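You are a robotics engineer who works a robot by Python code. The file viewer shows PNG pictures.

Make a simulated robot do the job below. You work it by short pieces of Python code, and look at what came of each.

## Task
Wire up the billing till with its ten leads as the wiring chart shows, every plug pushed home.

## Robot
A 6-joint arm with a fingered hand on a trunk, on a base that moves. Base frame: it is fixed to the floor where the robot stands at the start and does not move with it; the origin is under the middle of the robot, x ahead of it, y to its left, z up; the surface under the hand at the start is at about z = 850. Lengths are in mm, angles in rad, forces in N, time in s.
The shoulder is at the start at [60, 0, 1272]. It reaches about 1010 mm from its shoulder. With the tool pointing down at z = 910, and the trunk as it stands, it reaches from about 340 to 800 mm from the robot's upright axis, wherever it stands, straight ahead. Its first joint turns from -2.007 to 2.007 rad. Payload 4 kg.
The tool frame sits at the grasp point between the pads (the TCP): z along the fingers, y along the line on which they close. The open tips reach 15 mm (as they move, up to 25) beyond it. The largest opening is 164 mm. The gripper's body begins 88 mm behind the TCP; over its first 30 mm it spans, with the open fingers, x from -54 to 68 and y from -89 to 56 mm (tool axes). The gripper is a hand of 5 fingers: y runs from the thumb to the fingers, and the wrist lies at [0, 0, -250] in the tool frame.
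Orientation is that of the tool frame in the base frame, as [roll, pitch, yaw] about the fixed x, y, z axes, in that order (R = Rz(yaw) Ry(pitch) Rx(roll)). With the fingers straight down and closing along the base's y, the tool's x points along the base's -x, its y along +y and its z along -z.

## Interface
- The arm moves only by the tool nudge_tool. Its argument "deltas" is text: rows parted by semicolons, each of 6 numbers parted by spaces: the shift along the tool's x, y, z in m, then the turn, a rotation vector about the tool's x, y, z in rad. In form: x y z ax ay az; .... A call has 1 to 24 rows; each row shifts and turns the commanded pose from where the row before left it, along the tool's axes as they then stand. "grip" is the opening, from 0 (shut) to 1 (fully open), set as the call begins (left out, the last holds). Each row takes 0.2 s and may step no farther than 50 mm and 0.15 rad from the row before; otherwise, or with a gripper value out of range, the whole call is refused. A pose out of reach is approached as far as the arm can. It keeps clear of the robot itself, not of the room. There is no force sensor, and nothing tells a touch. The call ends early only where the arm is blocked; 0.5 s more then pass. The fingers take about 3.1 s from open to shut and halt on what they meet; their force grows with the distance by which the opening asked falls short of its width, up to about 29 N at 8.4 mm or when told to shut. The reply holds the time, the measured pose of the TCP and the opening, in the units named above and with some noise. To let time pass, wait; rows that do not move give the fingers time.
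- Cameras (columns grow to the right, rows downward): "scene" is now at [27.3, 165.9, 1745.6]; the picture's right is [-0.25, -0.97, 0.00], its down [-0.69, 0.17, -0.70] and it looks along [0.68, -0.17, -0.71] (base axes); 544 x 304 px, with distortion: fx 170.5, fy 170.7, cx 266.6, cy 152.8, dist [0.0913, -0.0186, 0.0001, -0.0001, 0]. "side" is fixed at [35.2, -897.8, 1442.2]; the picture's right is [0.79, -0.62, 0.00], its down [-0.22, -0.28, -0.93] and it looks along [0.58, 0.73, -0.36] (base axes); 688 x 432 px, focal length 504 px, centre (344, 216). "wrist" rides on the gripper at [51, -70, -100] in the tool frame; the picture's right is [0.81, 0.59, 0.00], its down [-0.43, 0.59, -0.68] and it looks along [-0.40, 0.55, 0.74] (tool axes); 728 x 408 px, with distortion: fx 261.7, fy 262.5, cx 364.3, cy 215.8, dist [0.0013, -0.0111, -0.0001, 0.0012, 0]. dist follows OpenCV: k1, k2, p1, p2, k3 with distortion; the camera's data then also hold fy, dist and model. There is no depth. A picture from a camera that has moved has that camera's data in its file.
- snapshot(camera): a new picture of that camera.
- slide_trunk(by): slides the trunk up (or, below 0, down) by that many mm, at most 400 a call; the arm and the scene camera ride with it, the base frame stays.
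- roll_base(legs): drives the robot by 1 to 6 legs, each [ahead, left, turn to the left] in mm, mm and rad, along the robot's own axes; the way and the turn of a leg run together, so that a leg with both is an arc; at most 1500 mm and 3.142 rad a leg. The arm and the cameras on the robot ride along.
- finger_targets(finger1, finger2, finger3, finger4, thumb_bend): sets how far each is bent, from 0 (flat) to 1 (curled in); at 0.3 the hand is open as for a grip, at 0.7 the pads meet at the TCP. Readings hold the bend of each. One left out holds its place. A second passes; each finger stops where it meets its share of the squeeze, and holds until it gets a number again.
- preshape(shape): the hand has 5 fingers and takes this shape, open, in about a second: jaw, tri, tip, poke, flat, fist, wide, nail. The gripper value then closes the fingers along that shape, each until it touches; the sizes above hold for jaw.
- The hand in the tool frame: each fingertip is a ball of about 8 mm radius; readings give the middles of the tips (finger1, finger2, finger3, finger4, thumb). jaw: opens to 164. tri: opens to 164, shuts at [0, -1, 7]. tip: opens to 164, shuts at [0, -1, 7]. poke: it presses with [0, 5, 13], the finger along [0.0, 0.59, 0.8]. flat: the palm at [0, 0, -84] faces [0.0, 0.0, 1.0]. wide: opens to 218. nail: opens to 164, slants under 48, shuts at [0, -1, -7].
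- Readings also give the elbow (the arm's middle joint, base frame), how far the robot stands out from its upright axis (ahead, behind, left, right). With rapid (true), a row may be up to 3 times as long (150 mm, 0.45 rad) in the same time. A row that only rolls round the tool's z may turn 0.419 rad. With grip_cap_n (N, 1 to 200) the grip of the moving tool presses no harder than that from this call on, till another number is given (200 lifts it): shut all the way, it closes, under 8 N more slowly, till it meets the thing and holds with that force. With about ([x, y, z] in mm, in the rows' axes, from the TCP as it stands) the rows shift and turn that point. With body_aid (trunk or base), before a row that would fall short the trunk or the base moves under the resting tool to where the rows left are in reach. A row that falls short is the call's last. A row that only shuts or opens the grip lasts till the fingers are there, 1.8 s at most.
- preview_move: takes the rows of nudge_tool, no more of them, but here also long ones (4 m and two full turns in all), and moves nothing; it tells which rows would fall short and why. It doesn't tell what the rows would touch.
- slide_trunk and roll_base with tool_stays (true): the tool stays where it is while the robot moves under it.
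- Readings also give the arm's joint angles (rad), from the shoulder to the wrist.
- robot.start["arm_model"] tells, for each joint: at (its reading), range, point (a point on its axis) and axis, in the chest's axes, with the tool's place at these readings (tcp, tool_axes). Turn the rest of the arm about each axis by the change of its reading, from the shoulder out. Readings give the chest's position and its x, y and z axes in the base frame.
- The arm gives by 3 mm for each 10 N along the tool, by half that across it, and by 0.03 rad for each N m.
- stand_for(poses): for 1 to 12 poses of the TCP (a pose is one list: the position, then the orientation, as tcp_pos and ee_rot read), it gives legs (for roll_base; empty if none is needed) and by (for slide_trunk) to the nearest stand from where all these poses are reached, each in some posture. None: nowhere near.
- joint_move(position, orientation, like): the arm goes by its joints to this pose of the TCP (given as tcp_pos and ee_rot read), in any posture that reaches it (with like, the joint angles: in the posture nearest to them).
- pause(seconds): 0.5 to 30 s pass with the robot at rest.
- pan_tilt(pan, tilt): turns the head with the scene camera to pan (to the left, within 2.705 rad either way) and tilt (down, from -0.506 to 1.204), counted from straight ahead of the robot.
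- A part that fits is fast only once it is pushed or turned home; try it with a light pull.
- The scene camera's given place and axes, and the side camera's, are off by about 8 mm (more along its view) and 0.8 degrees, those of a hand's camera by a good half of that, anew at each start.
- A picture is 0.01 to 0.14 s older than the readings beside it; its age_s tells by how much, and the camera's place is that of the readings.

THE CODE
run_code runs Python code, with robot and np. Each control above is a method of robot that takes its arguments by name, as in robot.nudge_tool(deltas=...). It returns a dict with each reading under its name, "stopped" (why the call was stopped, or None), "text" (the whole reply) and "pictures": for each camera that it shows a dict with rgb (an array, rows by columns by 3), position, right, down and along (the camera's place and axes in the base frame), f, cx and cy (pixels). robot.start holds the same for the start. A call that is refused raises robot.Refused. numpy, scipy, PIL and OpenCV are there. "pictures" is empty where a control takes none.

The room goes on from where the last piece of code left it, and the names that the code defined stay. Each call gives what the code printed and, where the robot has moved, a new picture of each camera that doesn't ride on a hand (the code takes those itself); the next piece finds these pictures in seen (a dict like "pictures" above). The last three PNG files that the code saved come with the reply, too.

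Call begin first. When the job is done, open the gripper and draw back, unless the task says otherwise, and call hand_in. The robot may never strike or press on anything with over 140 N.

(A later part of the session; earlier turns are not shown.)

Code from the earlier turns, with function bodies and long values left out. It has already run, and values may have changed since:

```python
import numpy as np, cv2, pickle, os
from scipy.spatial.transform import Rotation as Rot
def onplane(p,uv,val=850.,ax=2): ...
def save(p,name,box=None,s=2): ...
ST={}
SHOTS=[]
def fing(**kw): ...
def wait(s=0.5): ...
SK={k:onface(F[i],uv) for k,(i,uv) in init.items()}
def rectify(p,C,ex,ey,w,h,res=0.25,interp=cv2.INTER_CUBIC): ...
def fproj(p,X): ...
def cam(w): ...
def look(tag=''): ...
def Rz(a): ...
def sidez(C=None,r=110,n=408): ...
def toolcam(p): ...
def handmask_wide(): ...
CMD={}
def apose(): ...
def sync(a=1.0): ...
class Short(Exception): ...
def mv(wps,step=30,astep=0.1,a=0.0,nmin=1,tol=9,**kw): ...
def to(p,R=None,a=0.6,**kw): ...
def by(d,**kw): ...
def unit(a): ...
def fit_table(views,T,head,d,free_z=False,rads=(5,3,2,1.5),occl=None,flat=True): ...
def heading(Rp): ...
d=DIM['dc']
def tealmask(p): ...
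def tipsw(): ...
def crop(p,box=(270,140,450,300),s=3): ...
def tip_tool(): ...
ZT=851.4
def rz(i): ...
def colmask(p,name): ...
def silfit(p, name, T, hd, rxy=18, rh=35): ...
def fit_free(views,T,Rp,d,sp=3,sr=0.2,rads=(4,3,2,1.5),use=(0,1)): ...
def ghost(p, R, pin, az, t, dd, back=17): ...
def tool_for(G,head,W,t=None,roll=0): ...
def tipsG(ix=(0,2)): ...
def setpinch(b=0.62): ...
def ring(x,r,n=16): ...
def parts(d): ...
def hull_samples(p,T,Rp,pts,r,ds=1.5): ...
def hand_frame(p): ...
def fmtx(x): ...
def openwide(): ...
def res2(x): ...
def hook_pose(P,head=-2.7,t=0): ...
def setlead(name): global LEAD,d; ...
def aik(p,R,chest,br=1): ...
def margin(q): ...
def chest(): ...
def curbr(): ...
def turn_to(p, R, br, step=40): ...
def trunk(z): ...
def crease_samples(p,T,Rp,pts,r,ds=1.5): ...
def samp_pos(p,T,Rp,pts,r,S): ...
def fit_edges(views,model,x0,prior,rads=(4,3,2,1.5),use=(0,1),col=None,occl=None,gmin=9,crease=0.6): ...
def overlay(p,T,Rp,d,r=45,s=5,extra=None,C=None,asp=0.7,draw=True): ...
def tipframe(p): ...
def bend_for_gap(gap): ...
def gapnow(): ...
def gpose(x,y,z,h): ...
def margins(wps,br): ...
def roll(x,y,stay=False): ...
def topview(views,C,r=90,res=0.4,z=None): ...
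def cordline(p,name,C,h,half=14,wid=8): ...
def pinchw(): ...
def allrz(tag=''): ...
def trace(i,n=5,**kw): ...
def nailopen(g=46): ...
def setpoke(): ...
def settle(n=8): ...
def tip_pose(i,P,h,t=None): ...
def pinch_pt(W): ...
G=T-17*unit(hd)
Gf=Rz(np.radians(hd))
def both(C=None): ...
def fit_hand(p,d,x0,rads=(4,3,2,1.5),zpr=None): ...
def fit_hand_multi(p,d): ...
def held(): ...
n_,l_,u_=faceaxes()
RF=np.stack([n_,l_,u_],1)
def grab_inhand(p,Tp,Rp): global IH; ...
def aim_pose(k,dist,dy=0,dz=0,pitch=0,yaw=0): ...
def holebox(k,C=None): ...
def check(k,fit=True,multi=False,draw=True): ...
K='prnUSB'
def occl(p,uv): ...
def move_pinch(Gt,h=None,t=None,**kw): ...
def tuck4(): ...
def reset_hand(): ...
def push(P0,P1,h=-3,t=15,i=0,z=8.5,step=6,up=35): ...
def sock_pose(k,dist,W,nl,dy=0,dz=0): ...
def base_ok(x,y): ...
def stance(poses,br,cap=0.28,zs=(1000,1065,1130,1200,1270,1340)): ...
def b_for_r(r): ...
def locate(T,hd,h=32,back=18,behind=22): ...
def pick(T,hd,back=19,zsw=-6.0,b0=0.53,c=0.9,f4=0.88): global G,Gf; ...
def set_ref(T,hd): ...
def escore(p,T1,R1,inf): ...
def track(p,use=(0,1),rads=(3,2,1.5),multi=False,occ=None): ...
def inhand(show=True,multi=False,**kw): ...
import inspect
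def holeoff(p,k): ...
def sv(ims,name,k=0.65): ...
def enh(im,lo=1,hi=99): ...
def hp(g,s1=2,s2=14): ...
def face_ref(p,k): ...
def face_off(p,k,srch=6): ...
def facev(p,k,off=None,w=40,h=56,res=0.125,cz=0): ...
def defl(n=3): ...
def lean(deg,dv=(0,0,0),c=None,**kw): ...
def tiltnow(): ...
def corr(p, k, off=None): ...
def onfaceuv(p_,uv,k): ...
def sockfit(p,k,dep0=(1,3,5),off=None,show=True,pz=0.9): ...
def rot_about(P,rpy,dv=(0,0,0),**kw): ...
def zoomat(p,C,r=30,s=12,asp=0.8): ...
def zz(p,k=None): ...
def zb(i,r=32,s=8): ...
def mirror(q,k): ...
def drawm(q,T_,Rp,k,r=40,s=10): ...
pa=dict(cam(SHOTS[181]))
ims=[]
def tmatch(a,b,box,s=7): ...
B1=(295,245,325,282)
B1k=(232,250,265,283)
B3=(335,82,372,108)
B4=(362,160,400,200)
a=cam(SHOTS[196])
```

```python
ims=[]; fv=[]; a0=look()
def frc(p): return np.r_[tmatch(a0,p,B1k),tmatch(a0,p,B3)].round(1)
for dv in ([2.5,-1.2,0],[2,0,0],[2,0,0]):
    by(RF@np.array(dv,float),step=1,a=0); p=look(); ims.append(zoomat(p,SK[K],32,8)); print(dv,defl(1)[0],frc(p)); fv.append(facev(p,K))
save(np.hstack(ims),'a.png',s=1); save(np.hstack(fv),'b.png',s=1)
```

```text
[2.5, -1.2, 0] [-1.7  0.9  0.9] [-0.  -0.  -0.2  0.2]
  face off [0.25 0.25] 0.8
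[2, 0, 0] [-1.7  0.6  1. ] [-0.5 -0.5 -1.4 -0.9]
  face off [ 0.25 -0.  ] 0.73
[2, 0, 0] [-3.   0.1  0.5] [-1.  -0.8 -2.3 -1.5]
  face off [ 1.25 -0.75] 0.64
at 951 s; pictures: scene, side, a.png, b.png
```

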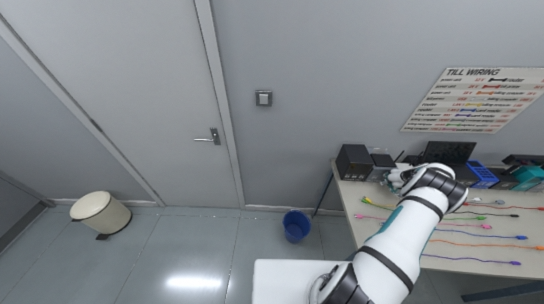

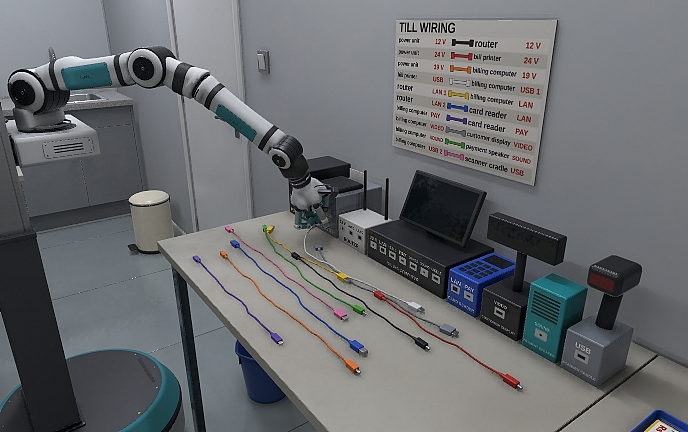

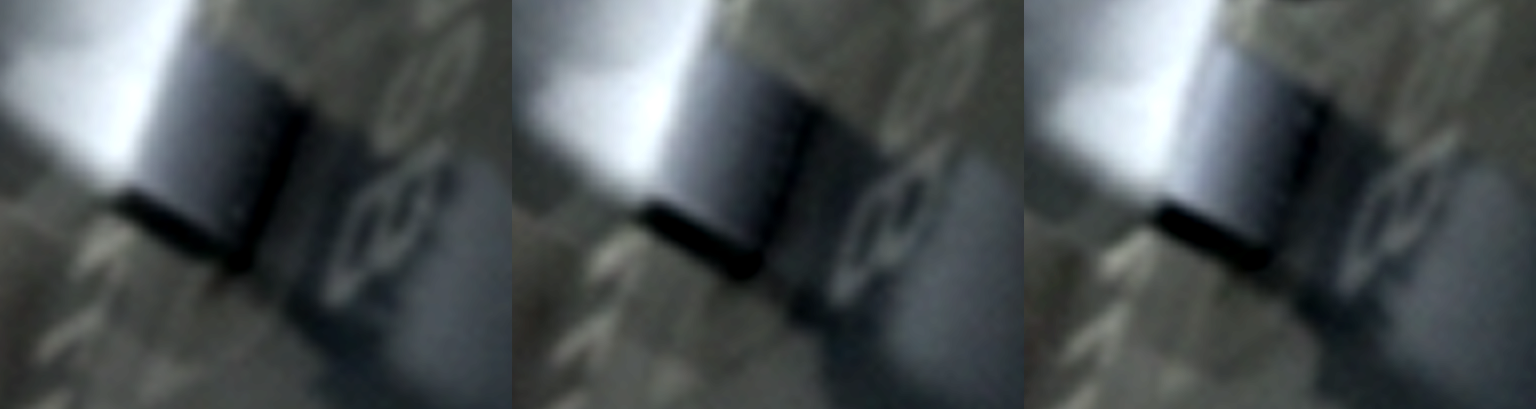

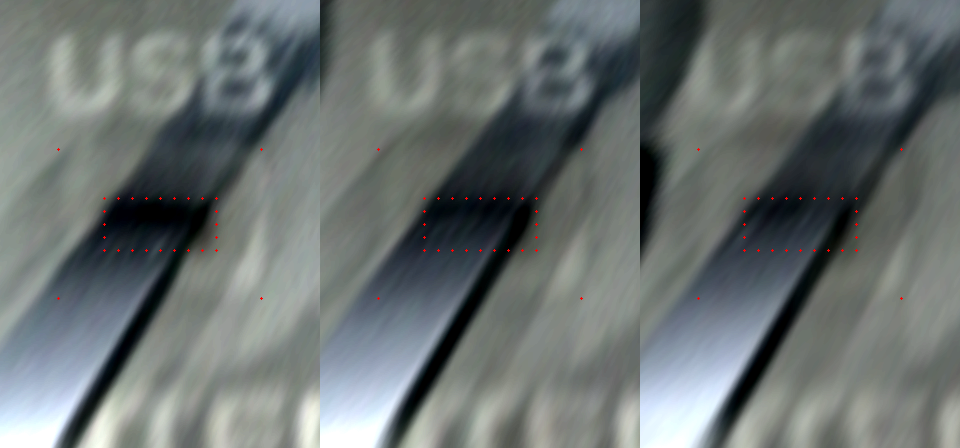

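```python
ims=[]
by(2.5*n_,step=1,a=0); p=look(); ims.append(enh(crop(p,box=(290,170,410,290),s=4))); print(defl(1)[0],frc(p),ST['bend'],gapnow()); sockfit(p,K,dep0=(0,1,3),show=False)
fing(finger1=0.9,finger3=0.9); p=look(); ims.append(enh(crop(p,box=(290,170,410,290),s=4))); print(defl(1)[0],frc(p),ST['bend'],ST['fingertips'],gapnow()); sockfit(p,K,dep0=(0,1,3),show=False)
wait(1); p=look(); ims.append(enh(crop(p,box=(290,170,410,290),s=4))); print(defl(1)[0],frc(p),ST['bend'],ST['fingertips'],gapnow()); sockfit(p,K,dep0=(0,1,3),show=False)
save(np.hstack(ims),'a.png',s=1)
```

```text
[-2.2 -1.   1.4] [-2.8 -1.7 -3.1 -2.6] [0.68, 0.76, 0.72, 0.87, 1.0] 28.971882921204827
  sock: depth,dy,dz [0.5 0.1 0. ] rpy [-2.8  0.1  3.6] n 54 0.21 pinch in plug [-15.8  -0.6   2.4]
[-2.4 -0.3  1.4] [ nan  nan -1.3  0.1] [0.66, 0.76, 0.71, 0.87, 1.0] [[17.1, -5.3, 5.2], [16.3, 21.7, -30.6], [-5.9, 9.2, 0.8], [15.3, 4.5, -21.5], [-0.2, 28.5, -40.9]] 27.542875666858027
  sock: depth,dy,dz [ 1.3 -0.2  0. ] rpy [-2.  -8.8  4.8] n 50 0.23 pinch in plug [-12.9  -0.    1.5]
[-2.5 -0.4  1.4] [ nan  nan -1.2 -0.1] [0.66, 0.76, 0.71, 0.87, 1.0] [[17.1, -5.3, 5.2], [16.3, 21.7, -30.6], [-5.9, 8.7, 1.3], [15.3, 4.5, -21.5], [-0.1, 28.1, -42.0]] 27.20680062043312
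  sock: depth,dy,dz [ 1.2 -0.   0. ] rpy [-2.  -9.2  5.1] n 50 0.22 pinch in plug [-12.6  -0.2   1.6]
at 953 s; pictures: scene, side, a.png
```

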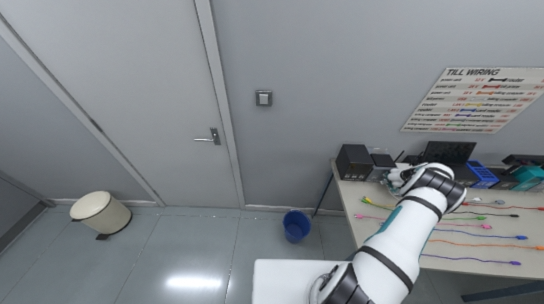

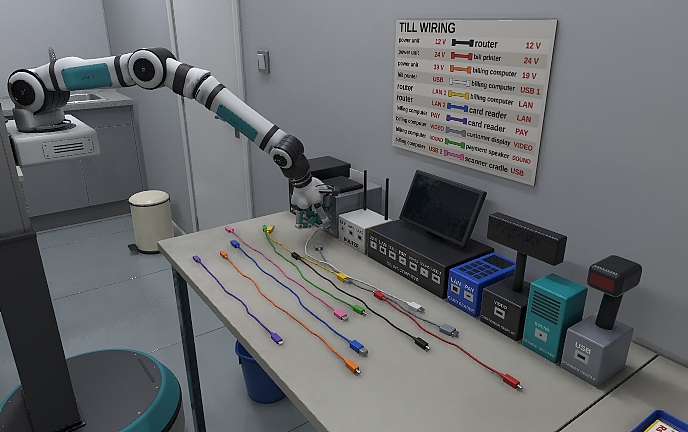

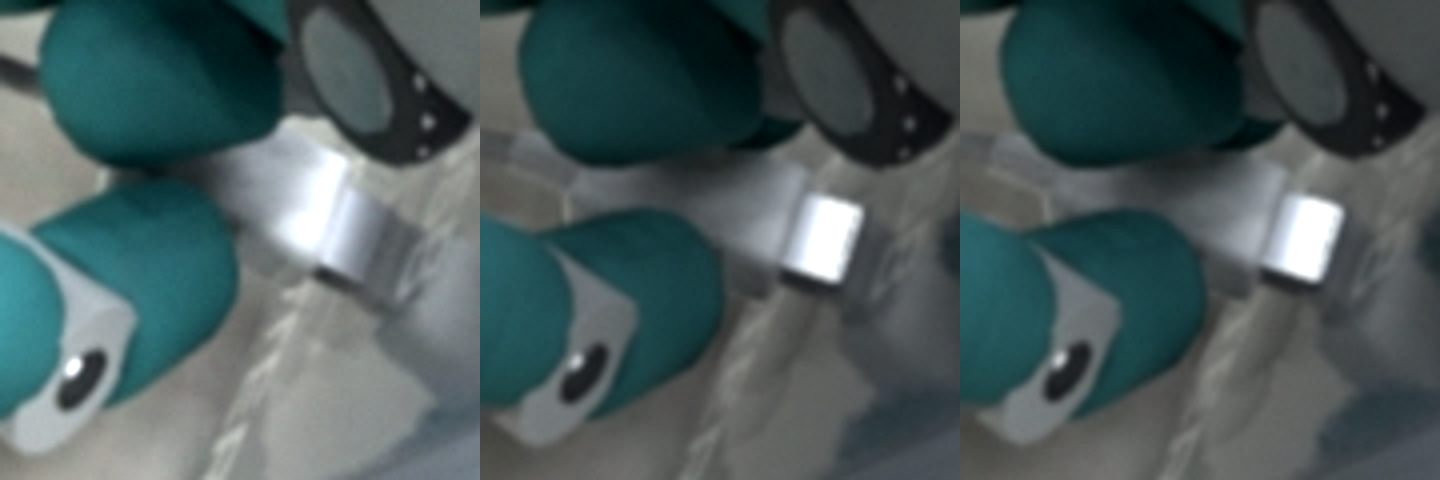

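```python
ims=[]; a0=look(); tiles=[]
lean(3,(0,1.0,3.0),step=1); p=look(); ims.append(enh(crop(p,box=(290,170,410,290),s=4))); print(defl(1)[0],frc(p),ST['bend'],gapnow(),tiltnow()); sockfit(p,K,dep0=(0,1,3))
for k in range(2):
    by(2*n_,step=1,a=0); p=look(); ims.append(enh(crop(p,box=(290,170,410,290),s=4))); print(defl(1),frc(p),ST['bend'],gapnow()); sockfit(p,K,dep0=(1,3,5))
save(np.hstack(ims),'a.png',s=1); sv(tiles,'b.png',0.8)
```

```text
[-2.9  0.4  1.1] [-0.3 -0.9  0.4  0. ] [0.66, 0.76, 0.71, 0.87, 1.0] 27.182899035974806 29.3
  sock: depth,dy,dz [ 0.3 -0.   0.1] rpy [-5.5 -7.   3.9] n 52 0.32 pinch in plug [-10.8   0.4   4. ]
(array([-2.5,  0.4,  0.6]), array([ 0.05,  0.09, -0.11])) [-0.6 -0.6 -0.1  0.1] [0.66, 0.76, 0.71, 0.87, 1.0] 28.586185474805834
  sock: depth,dy,dz [1.  0.2 0.3] rpy [ -4.3 -10.    4.4] n 44 0.27 pinch in plug [-10.9   0.2   3.5]
(array([-2.6, -0.3, -0.5]), array([ 0.03,  0.06, -0.05])) [ 0.1 -0.2 -0.1  0.3] [0.66, 0.76, 0.72, 0.87, 1.0] 27.052911118768712
  sock: depth,dy,dz [ 2.8  0.1 -0.1] rpy [-1.7 -2.8  4.9] n 36 0.24 pinch in plug [-9.9  1.1  2. ]
at 956 s; pictures: scene, side, a.png, b.png
```

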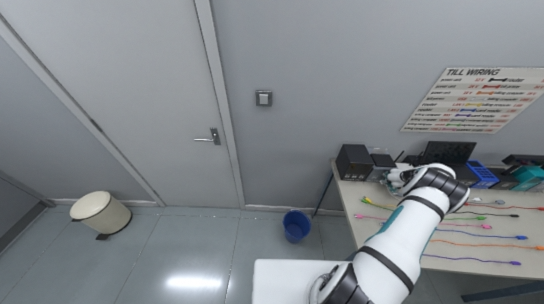

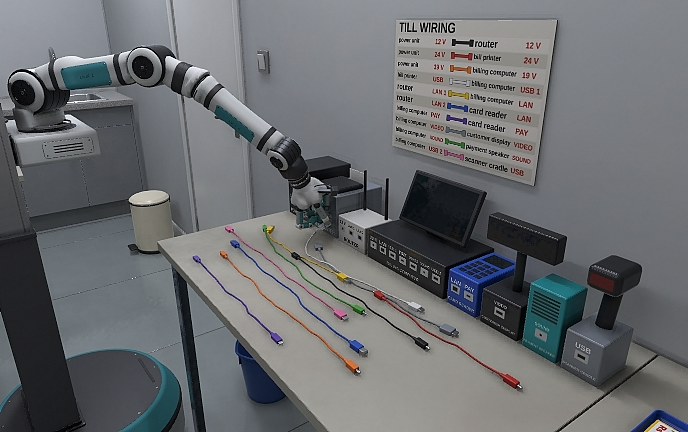

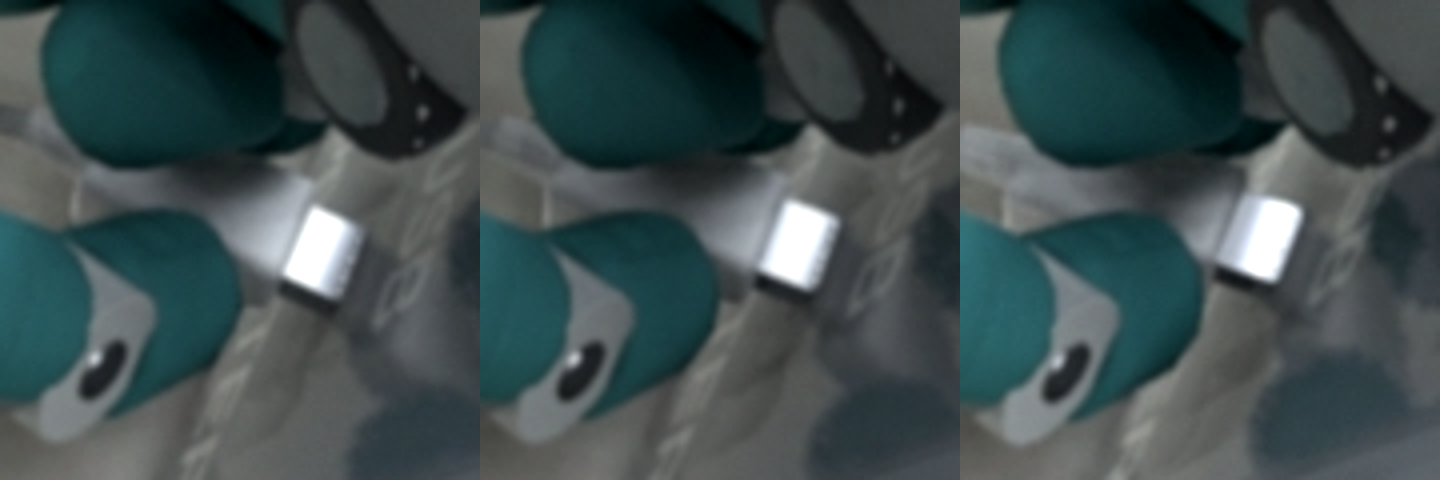

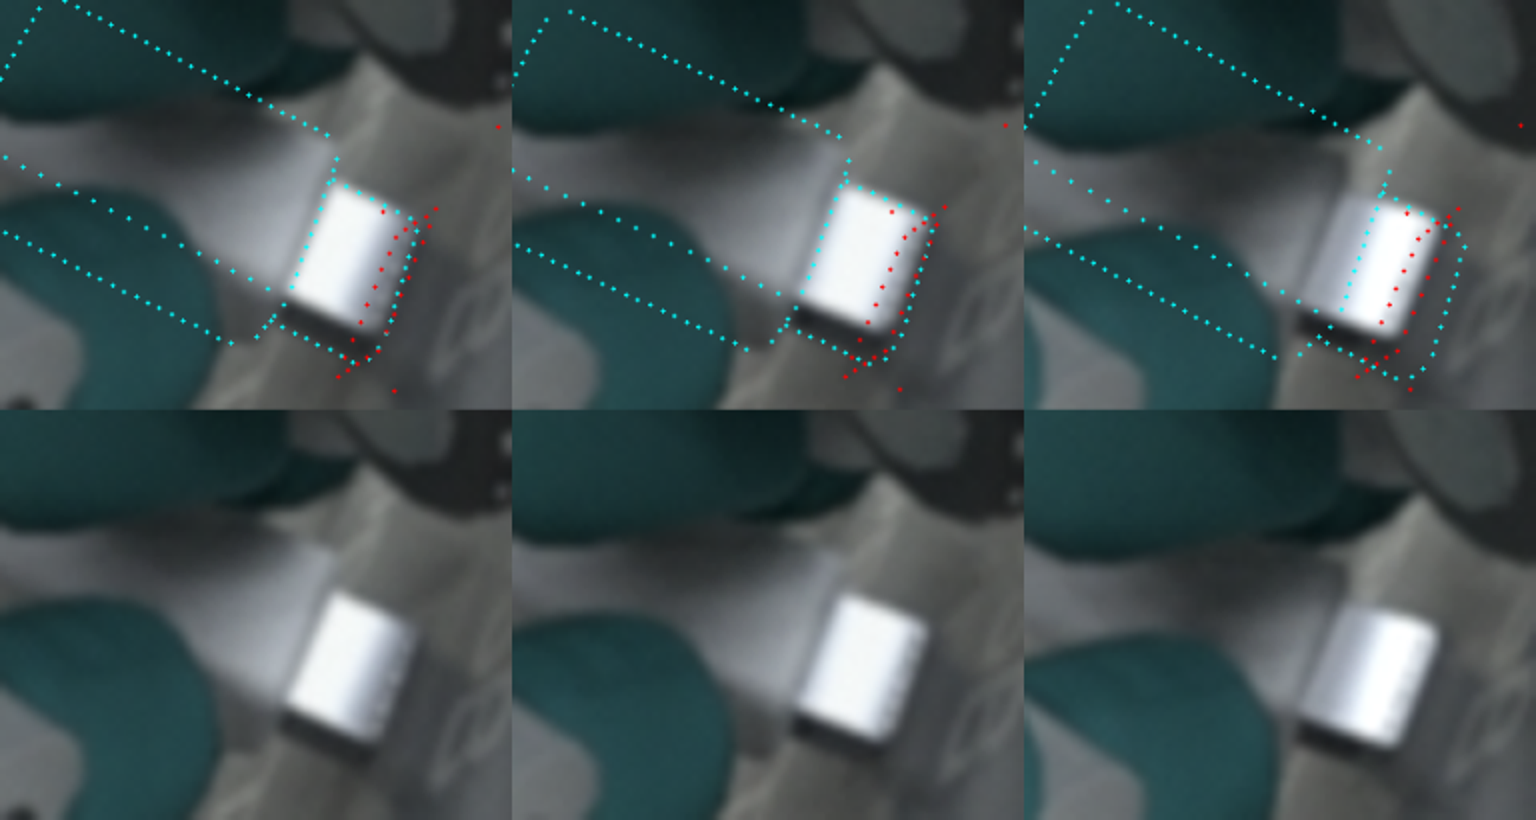

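```python
ims=[]
by(-8*n_,step=2,a=0); p=look(); ims.append(enh(crop(p,box=(270,150,430,300),s=3))); print(gapnow())
G0=pinchw(); print(G0)
move_pinch([790,212,880],-2.7,t=22,step=5,a=0.5); p=look(); ims.append(enh(crop(p,box=(270,150,430,300),s=3))); print(gapnow())
move_pinch([765,215,870],-2.7,t=16,step=5,a=0.5); p=look(); ims.append(enh(crop(p,box=(270,150,430,300),s=3))); print(gapnow(),pinchw())
save(np.hstack(ims),'a.png',s=1); save(p['rgb'],'c.png')
```

```text
26.006537639601316
[829.609 209.645 896.52 ]
26.006537639601316
26.006537639601316 [765.609 215.294 868.661]
at 961 s; pictures: scene, side, a.png, c.png
```

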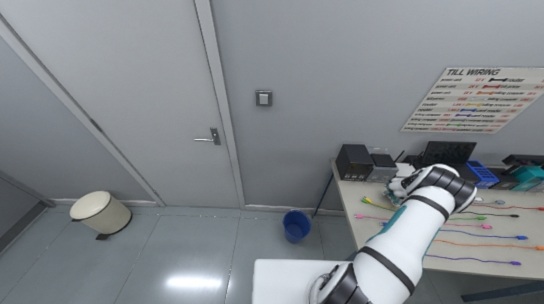

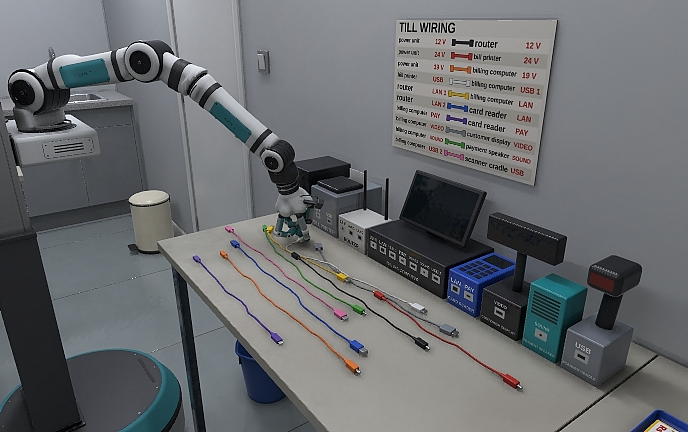

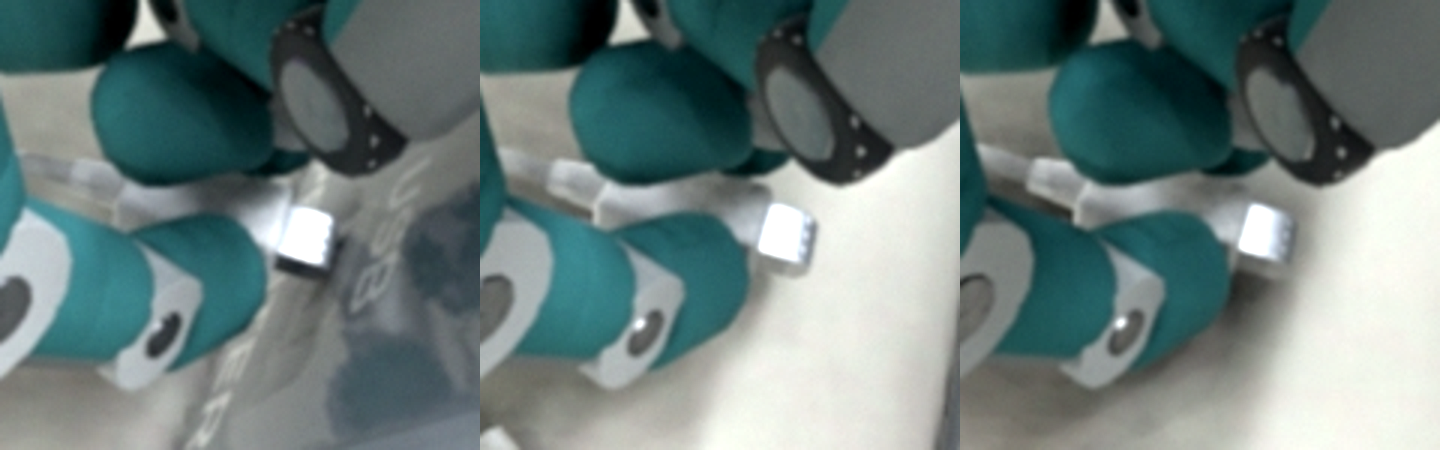

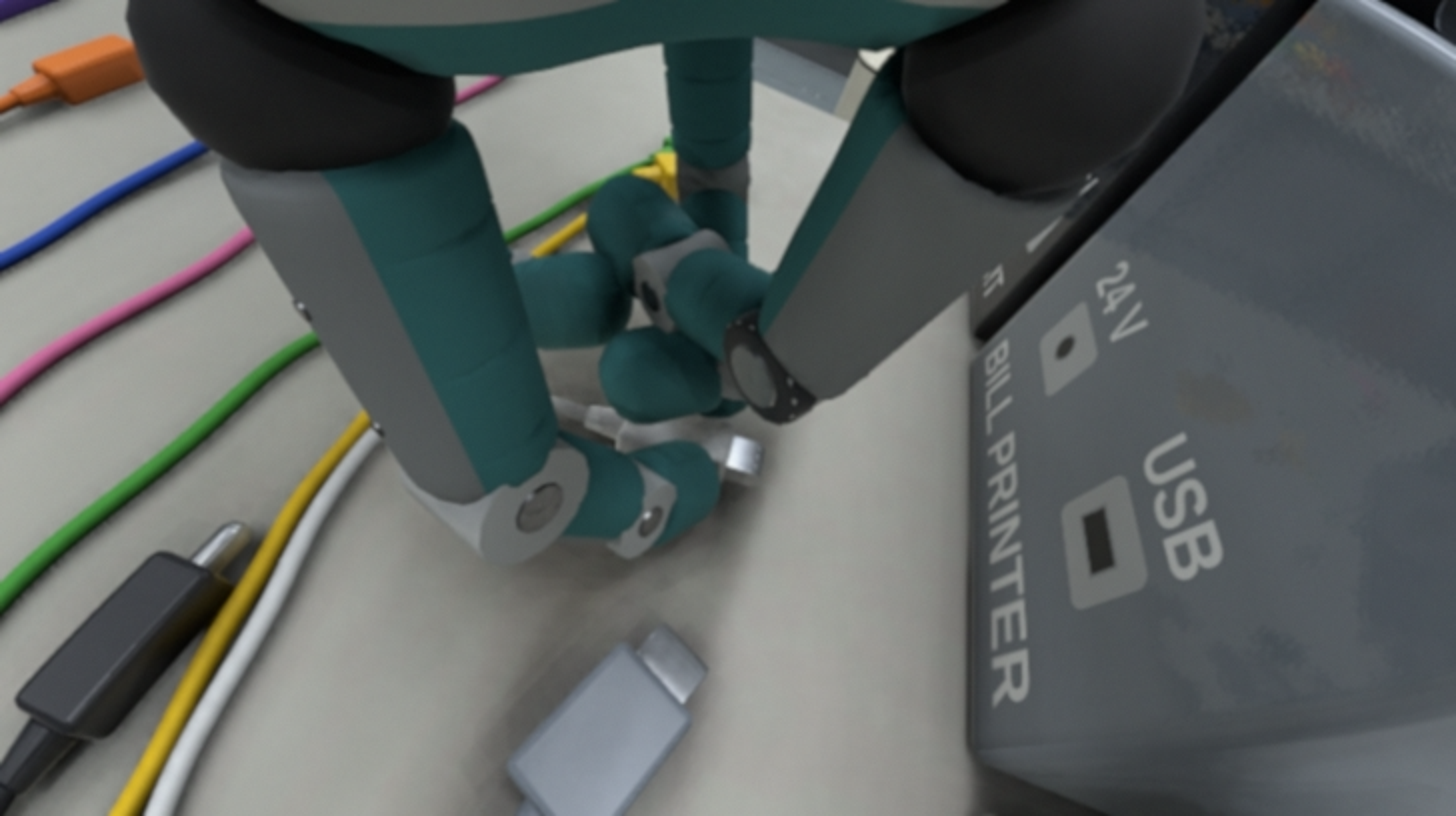

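```python
move_pinch([765,215,861],-2.7,t=16,step=3,a=0); print(pinchw())
fing(finger1=0.6,finger3=0.6); print(allrz() if False else ST['fingertips'])
by([0,0,35],step=8,a=0.5)
reset_hand(); p=look(); save(p['rgb'],'c.png')
```

```text
[766.735 214.783 864.388]
[[24.9, -8.7, 3.9], [16.3, 21.7, -30.6], [-18.6, 22.5, 4.4], [15.3, 4.5, -21.5], [-0.1, 29.7, -41.4]]
at 972 s; pictures: scene, side, c.png
```

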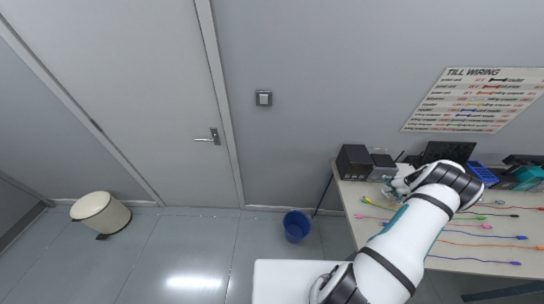

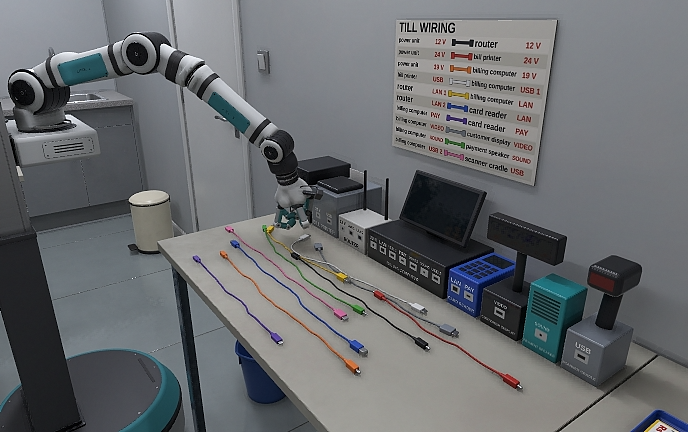

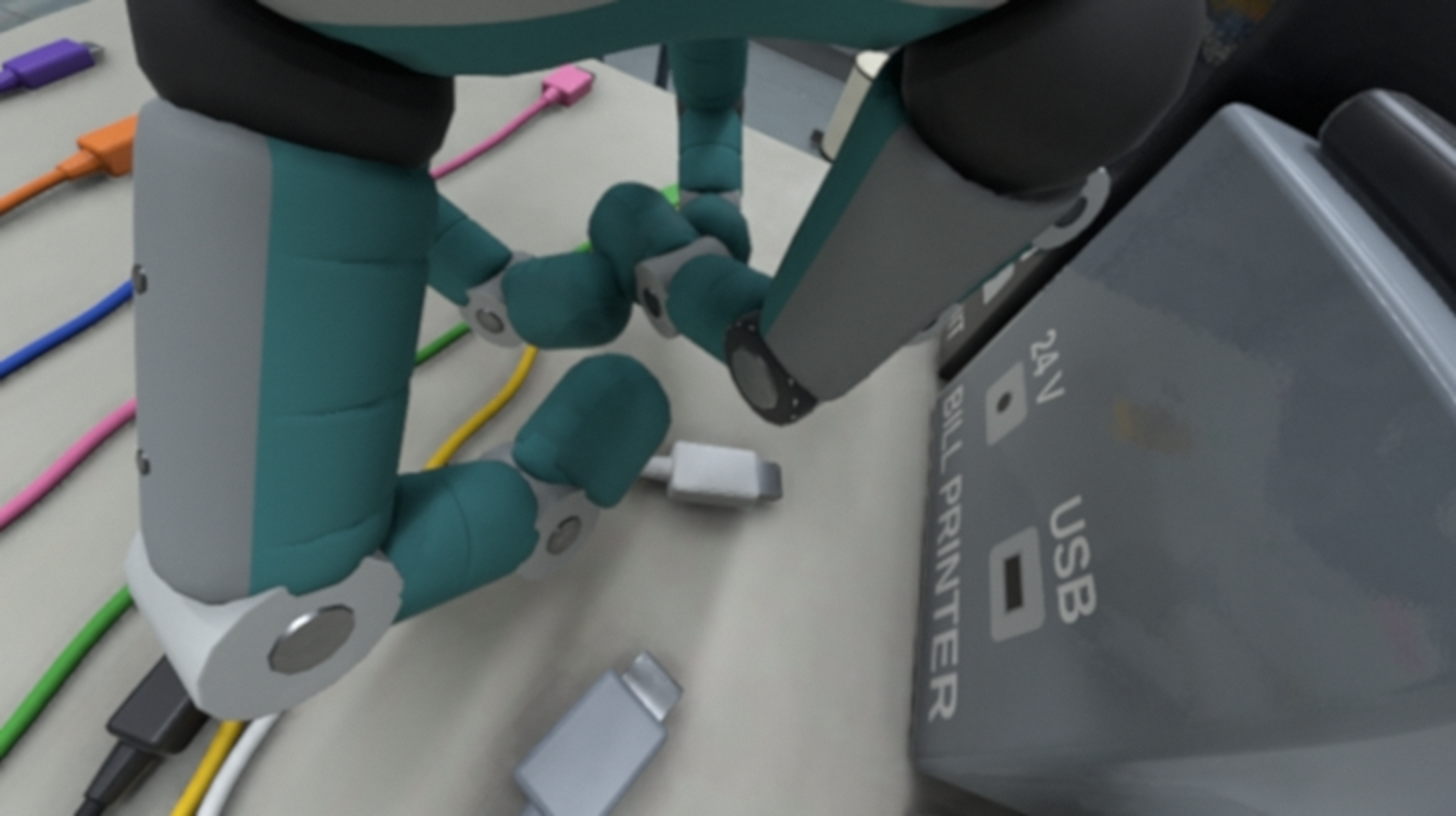

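```python
tiles=[]
T=np.array(onplane(p,np.array([[757/2,470/2]]),ZT+8)).reshape(-1); T[2]=ZT+d['H']/2; print(T)
T,Rp,inf=fit_table([p],T,15,d,occl=occl); hd=heading(Rp); print(T,hd,inf['n'],inf['rms']); tiles.append(overlay(p,T,Rp,d,r=35))
print(margins([gpose(T[0]-19,T[1],860,hd)],2))
TILT=16; PZ=-5
T,hd,p,Rp=locate(T,hd); tiles.append(overlay(p,T,Rp,d,r=35))
pick(T,hd); p,T1,R1=set_ref(T,hd); print(ST['bend'],ST['fingertips'])
sv(tiles,'a.png',0.7); save(p['rgb'],'c.png')
```

```text
[787.614 233.252 856.15 ]
[787.457 231.519 856.299] 16.334568838228392 120 0.302202798135896
[0.24]
fit [787.8 231.4 856.3] 15.8 128 0.34
 ez 0.9 z1 -19.549999999999997 start ((28.0, -0.2, -4.8), (28.3, -0.2, -5.7), (-7.4, 0.4, -20.4))
 shut [[1.1, -15.4, -0.1], [2.3, 12.2, 1.2]] (16.3, -1.2, -3.5) (12.0, 1.3, -4.4) f4 (-14.5, -0.6, -20.3) 27.7 ez 1.1
ref [20.   0.2 -3.8 -0.3 -0.  -3.1] n 81 0.26 tips roll,yaw [ 2.6 -2.3]
[0.7, 0.76, 0.72, 0.87, 1.0] [[15.1, -6.2, -3.5], [16.3, 21.7, -30.6], [-8.1, 8.9, -4.4], [13.6, 5.0, -20.3], [-0.5, 29.6, -41.3]]
at 979 s; pictures: scene, side, a.png, c.png
```

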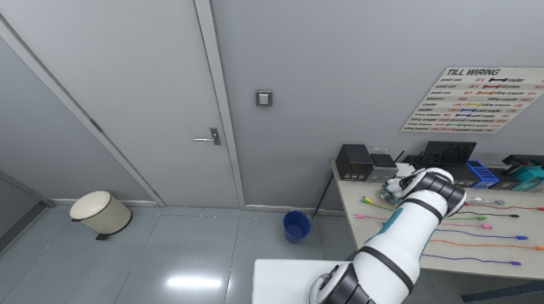

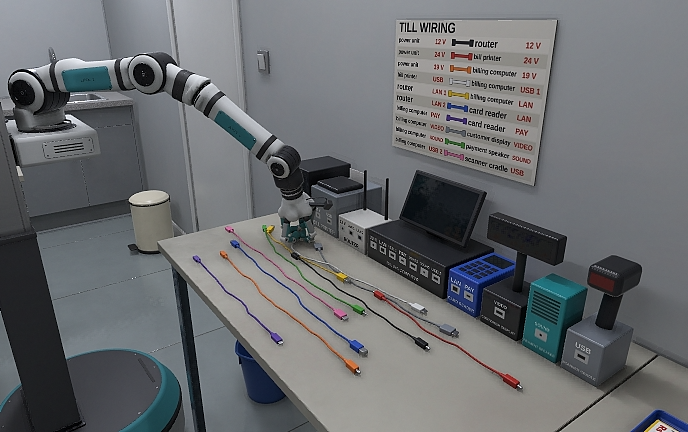

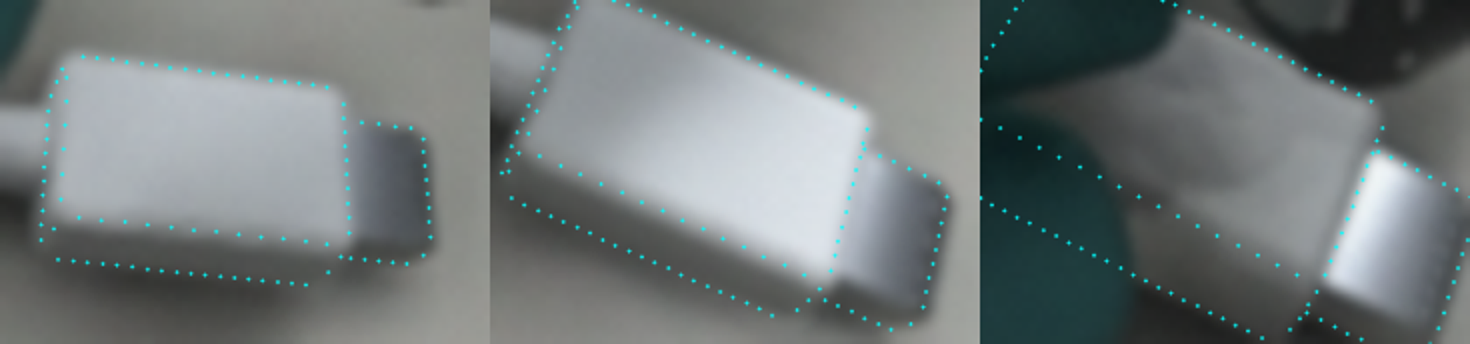

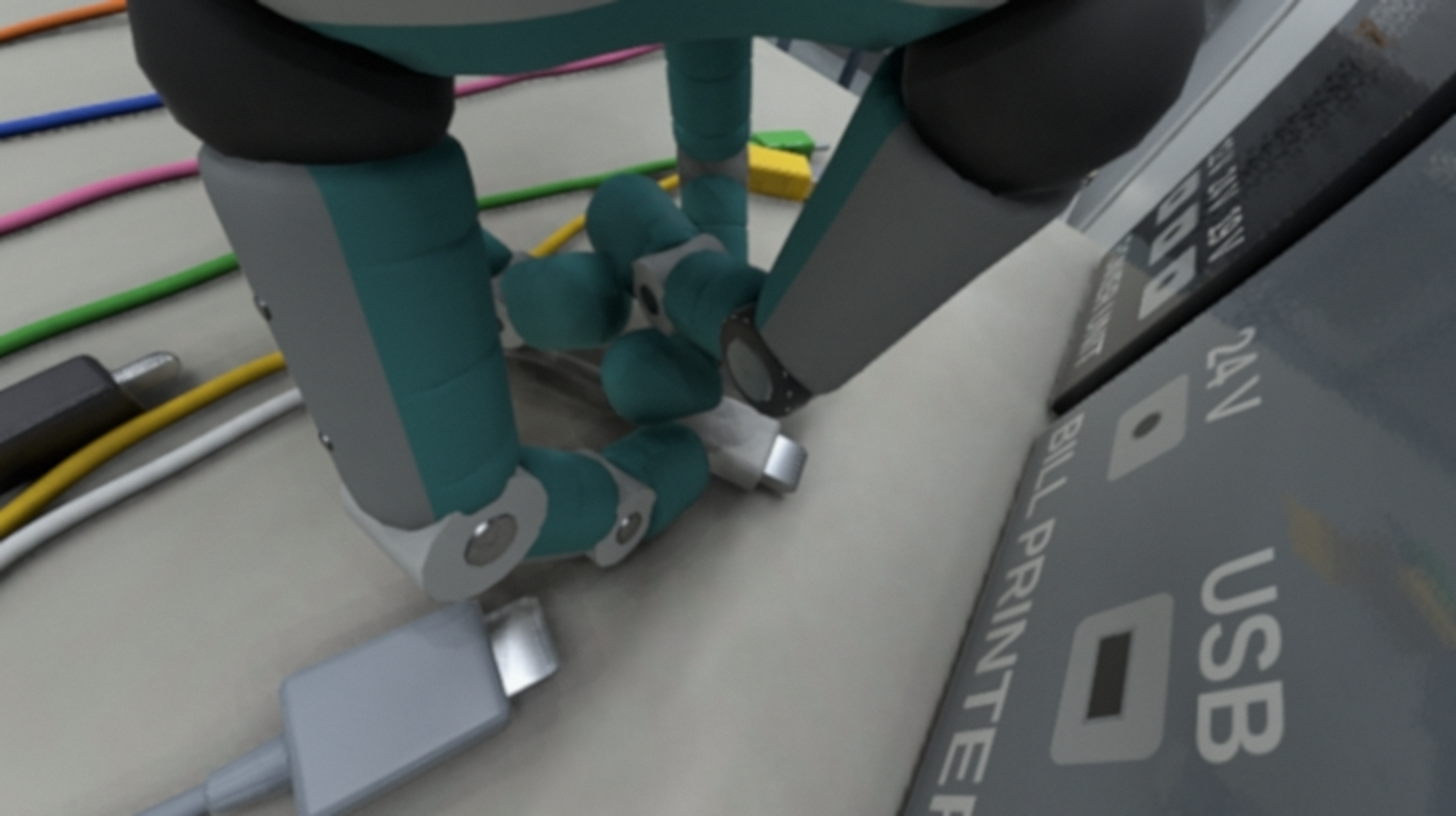

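```python
ps_=[look() for _ in range(6)]; pa=dict(ps_[0]); pa['rgb']=np.mean([a['rgb'] for a in ps_],0).astype(np.uint8)
im,A,B,uv=rectify(pa,SK[K],-l_,-u_,32,24,res=0.05); im2,A,B,uv=rectify(pa,SK['prn24'],-l_,-u_,32,24,res=0.05)
save(np.hstack([enh(im),enh(im2)]),'a.png',s=1)
save(zoomat(pa,T1+R1@[0,0,0],28,14),'b.png',s=1)
```

```text
at 979 s; pictures: a.png, b.png
```

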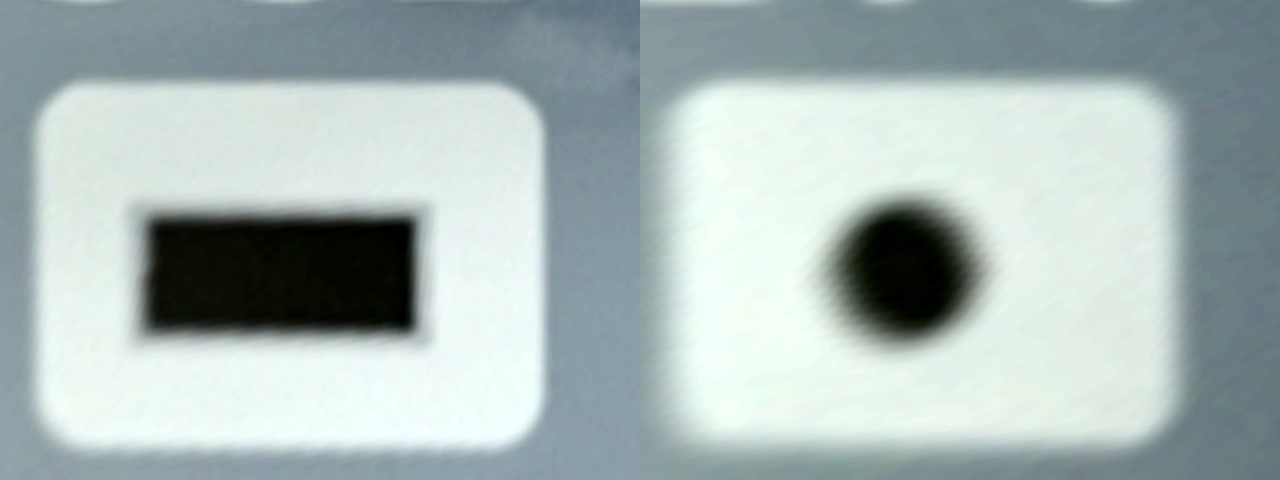

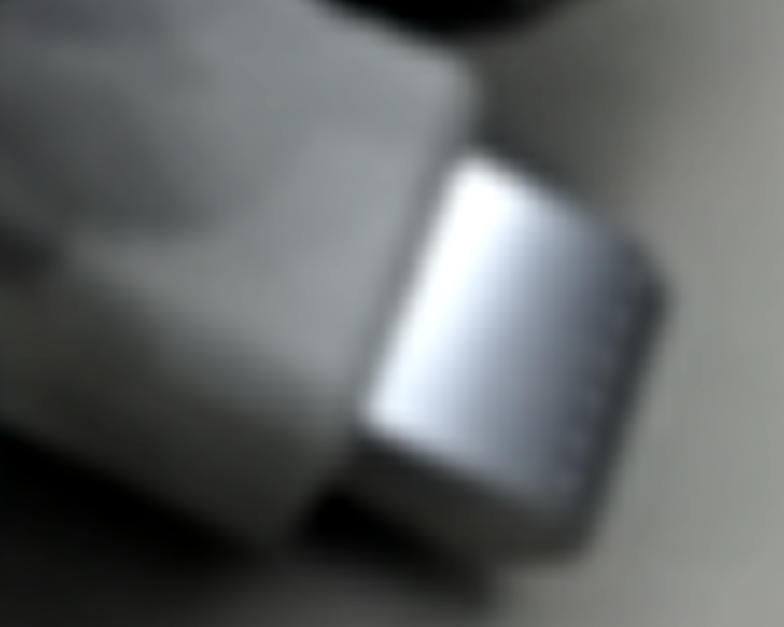

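```python
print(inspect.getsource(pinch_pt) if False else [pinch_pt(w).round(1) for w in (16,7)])
def release(up=35):
    fing(finger1=0.6,finger3=0.6); by([0,0,up],step=8,a=0.5); reset_hand()
def pickq(T,hd,back=None,zsw=-6.0,b0=0.53,c=0.9,f4=0.88,W=7,dz=0):
    global G,Gf
    back=d['L']+5.5 if back is None else back
    G=T-back*unit(hd); G[2]=ZT+8+dz; Gf=Rz(np.radians(hd)); k4={} if f4 is None else dict(finger4=f4)
    to(*tool_for(G+[0,0,18],hd,W),a=0.5,step=15); to(*tool_for(G+[0,0,5],hd,W),a=0.5,step=6); to(*tool_for(G,hd,W),a=0); ez=apose()[0][2]-CMD['p'][2]
    fing(finger1=b0,finger3=b0,**k4); z1=(rz(0)[2]+rz(2)[2])/2
    wait(float(np.clip((zsw-z1)/15,0.5,1.2)))
    s1=(rz(0),rz(2),rz(3)); fing(finger1=c,finger3=c,**k4); print(' ez',round(ez,1),'z1',z1,'start',s1); print(' shut',tipsG(),rz(0),rz(2),'f4',rz(3),round(gapnow(),1),'ez',round(apose()[0][2]-CMD['p'][2],1))
tiles=[]
T=T1.copy(); hd=heading(R1)
release()
T,hd,p,Rp=locate(T,hd); tiles.append(overlay(p,T,Rp,d,r=35))
pickq(T,hd,zsw=-4.5); wait(1); print(tipsG(),gapnow(),ST['bend']); p=look()
save(p['rgb'],'c.png')
```

```text
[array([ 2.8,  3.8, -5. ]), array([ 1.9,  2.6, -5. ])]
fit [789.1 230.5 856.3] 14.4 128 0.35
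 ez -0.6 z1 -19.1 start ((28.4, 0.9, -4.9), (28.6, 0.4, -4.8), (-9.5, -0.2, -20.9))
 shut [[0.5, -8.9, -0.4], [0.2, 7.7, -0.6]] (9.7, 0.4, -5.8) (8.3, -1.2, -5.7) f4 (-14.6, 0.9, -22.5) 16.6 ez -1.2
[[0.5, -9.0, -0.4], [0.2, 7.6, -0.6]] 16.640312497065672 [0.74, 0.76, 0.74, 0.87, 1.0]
at 996 s; pictures: scene, side, c.png
```

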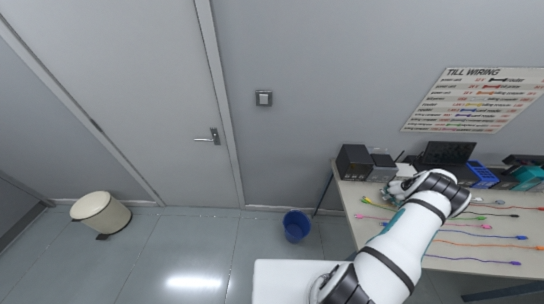

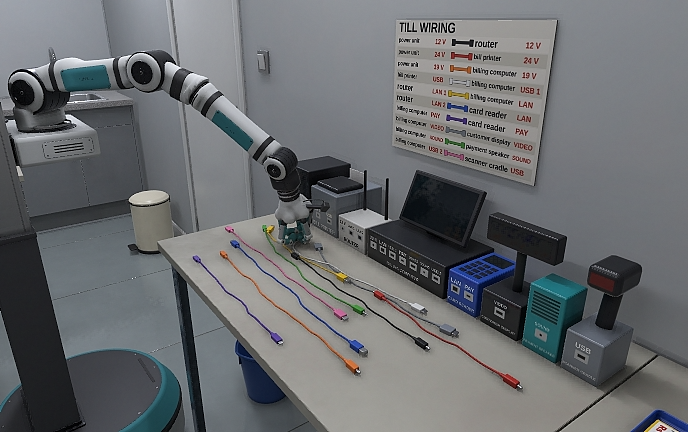

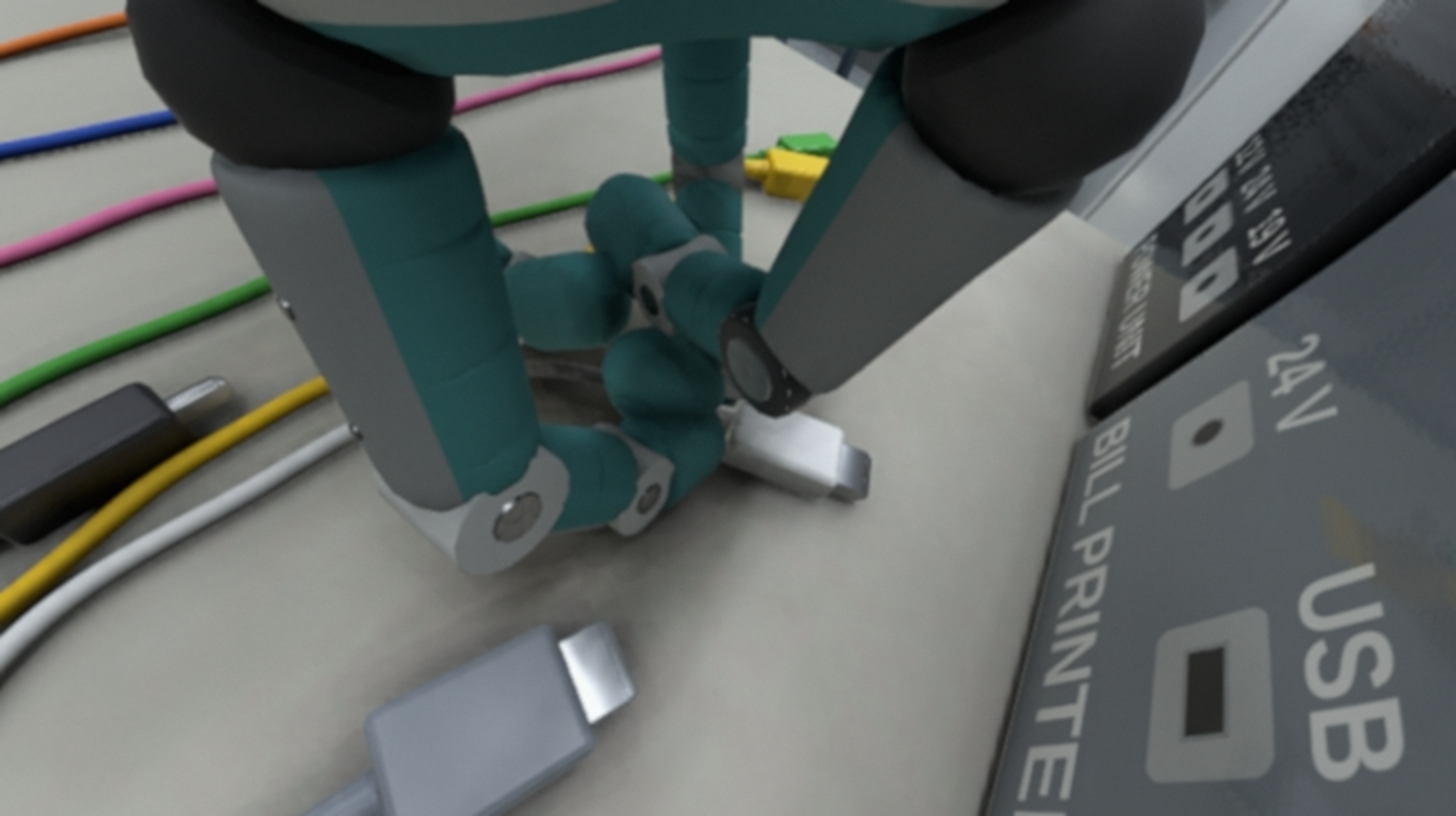

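```python
tiles=[]
T1,R1,inf=fit_table([p],T,hd,d,occl=occl); print(T1,heading(R1),inf['n'],inf['rms'],((pinchw()-T1)@R1).round(1))
ims=[enh(crop(p,box=(300,160,460,280),s=4))]
for k in range(2):
    by([0,0,5],step=2,a=0); p=look(); ims.append(enh(crop(p,box=(300,160,460,280),s=4))); print(gapnow(),ST['fingertips'][0],ST['fingertips'][2])
save(np.hstack(ims),'a.png',s=1); save(sidez(pinchw(),35,500),'s.png',s=1)
```

```text
[787.457 230.624 856.143] 16.411114934096002 68 0.25191148964780335 [-30.2  -0.1   2.8]
16.640312497065672 [9.4, -2.6, -5.8] [-3.9, 7.4, -5.7]
16.640312497065672 [9.4, -2.6, -5.8] [-3.9, 7.4, -5.7]
at 998 s; pictures: scene, side, a.png, s.png
```

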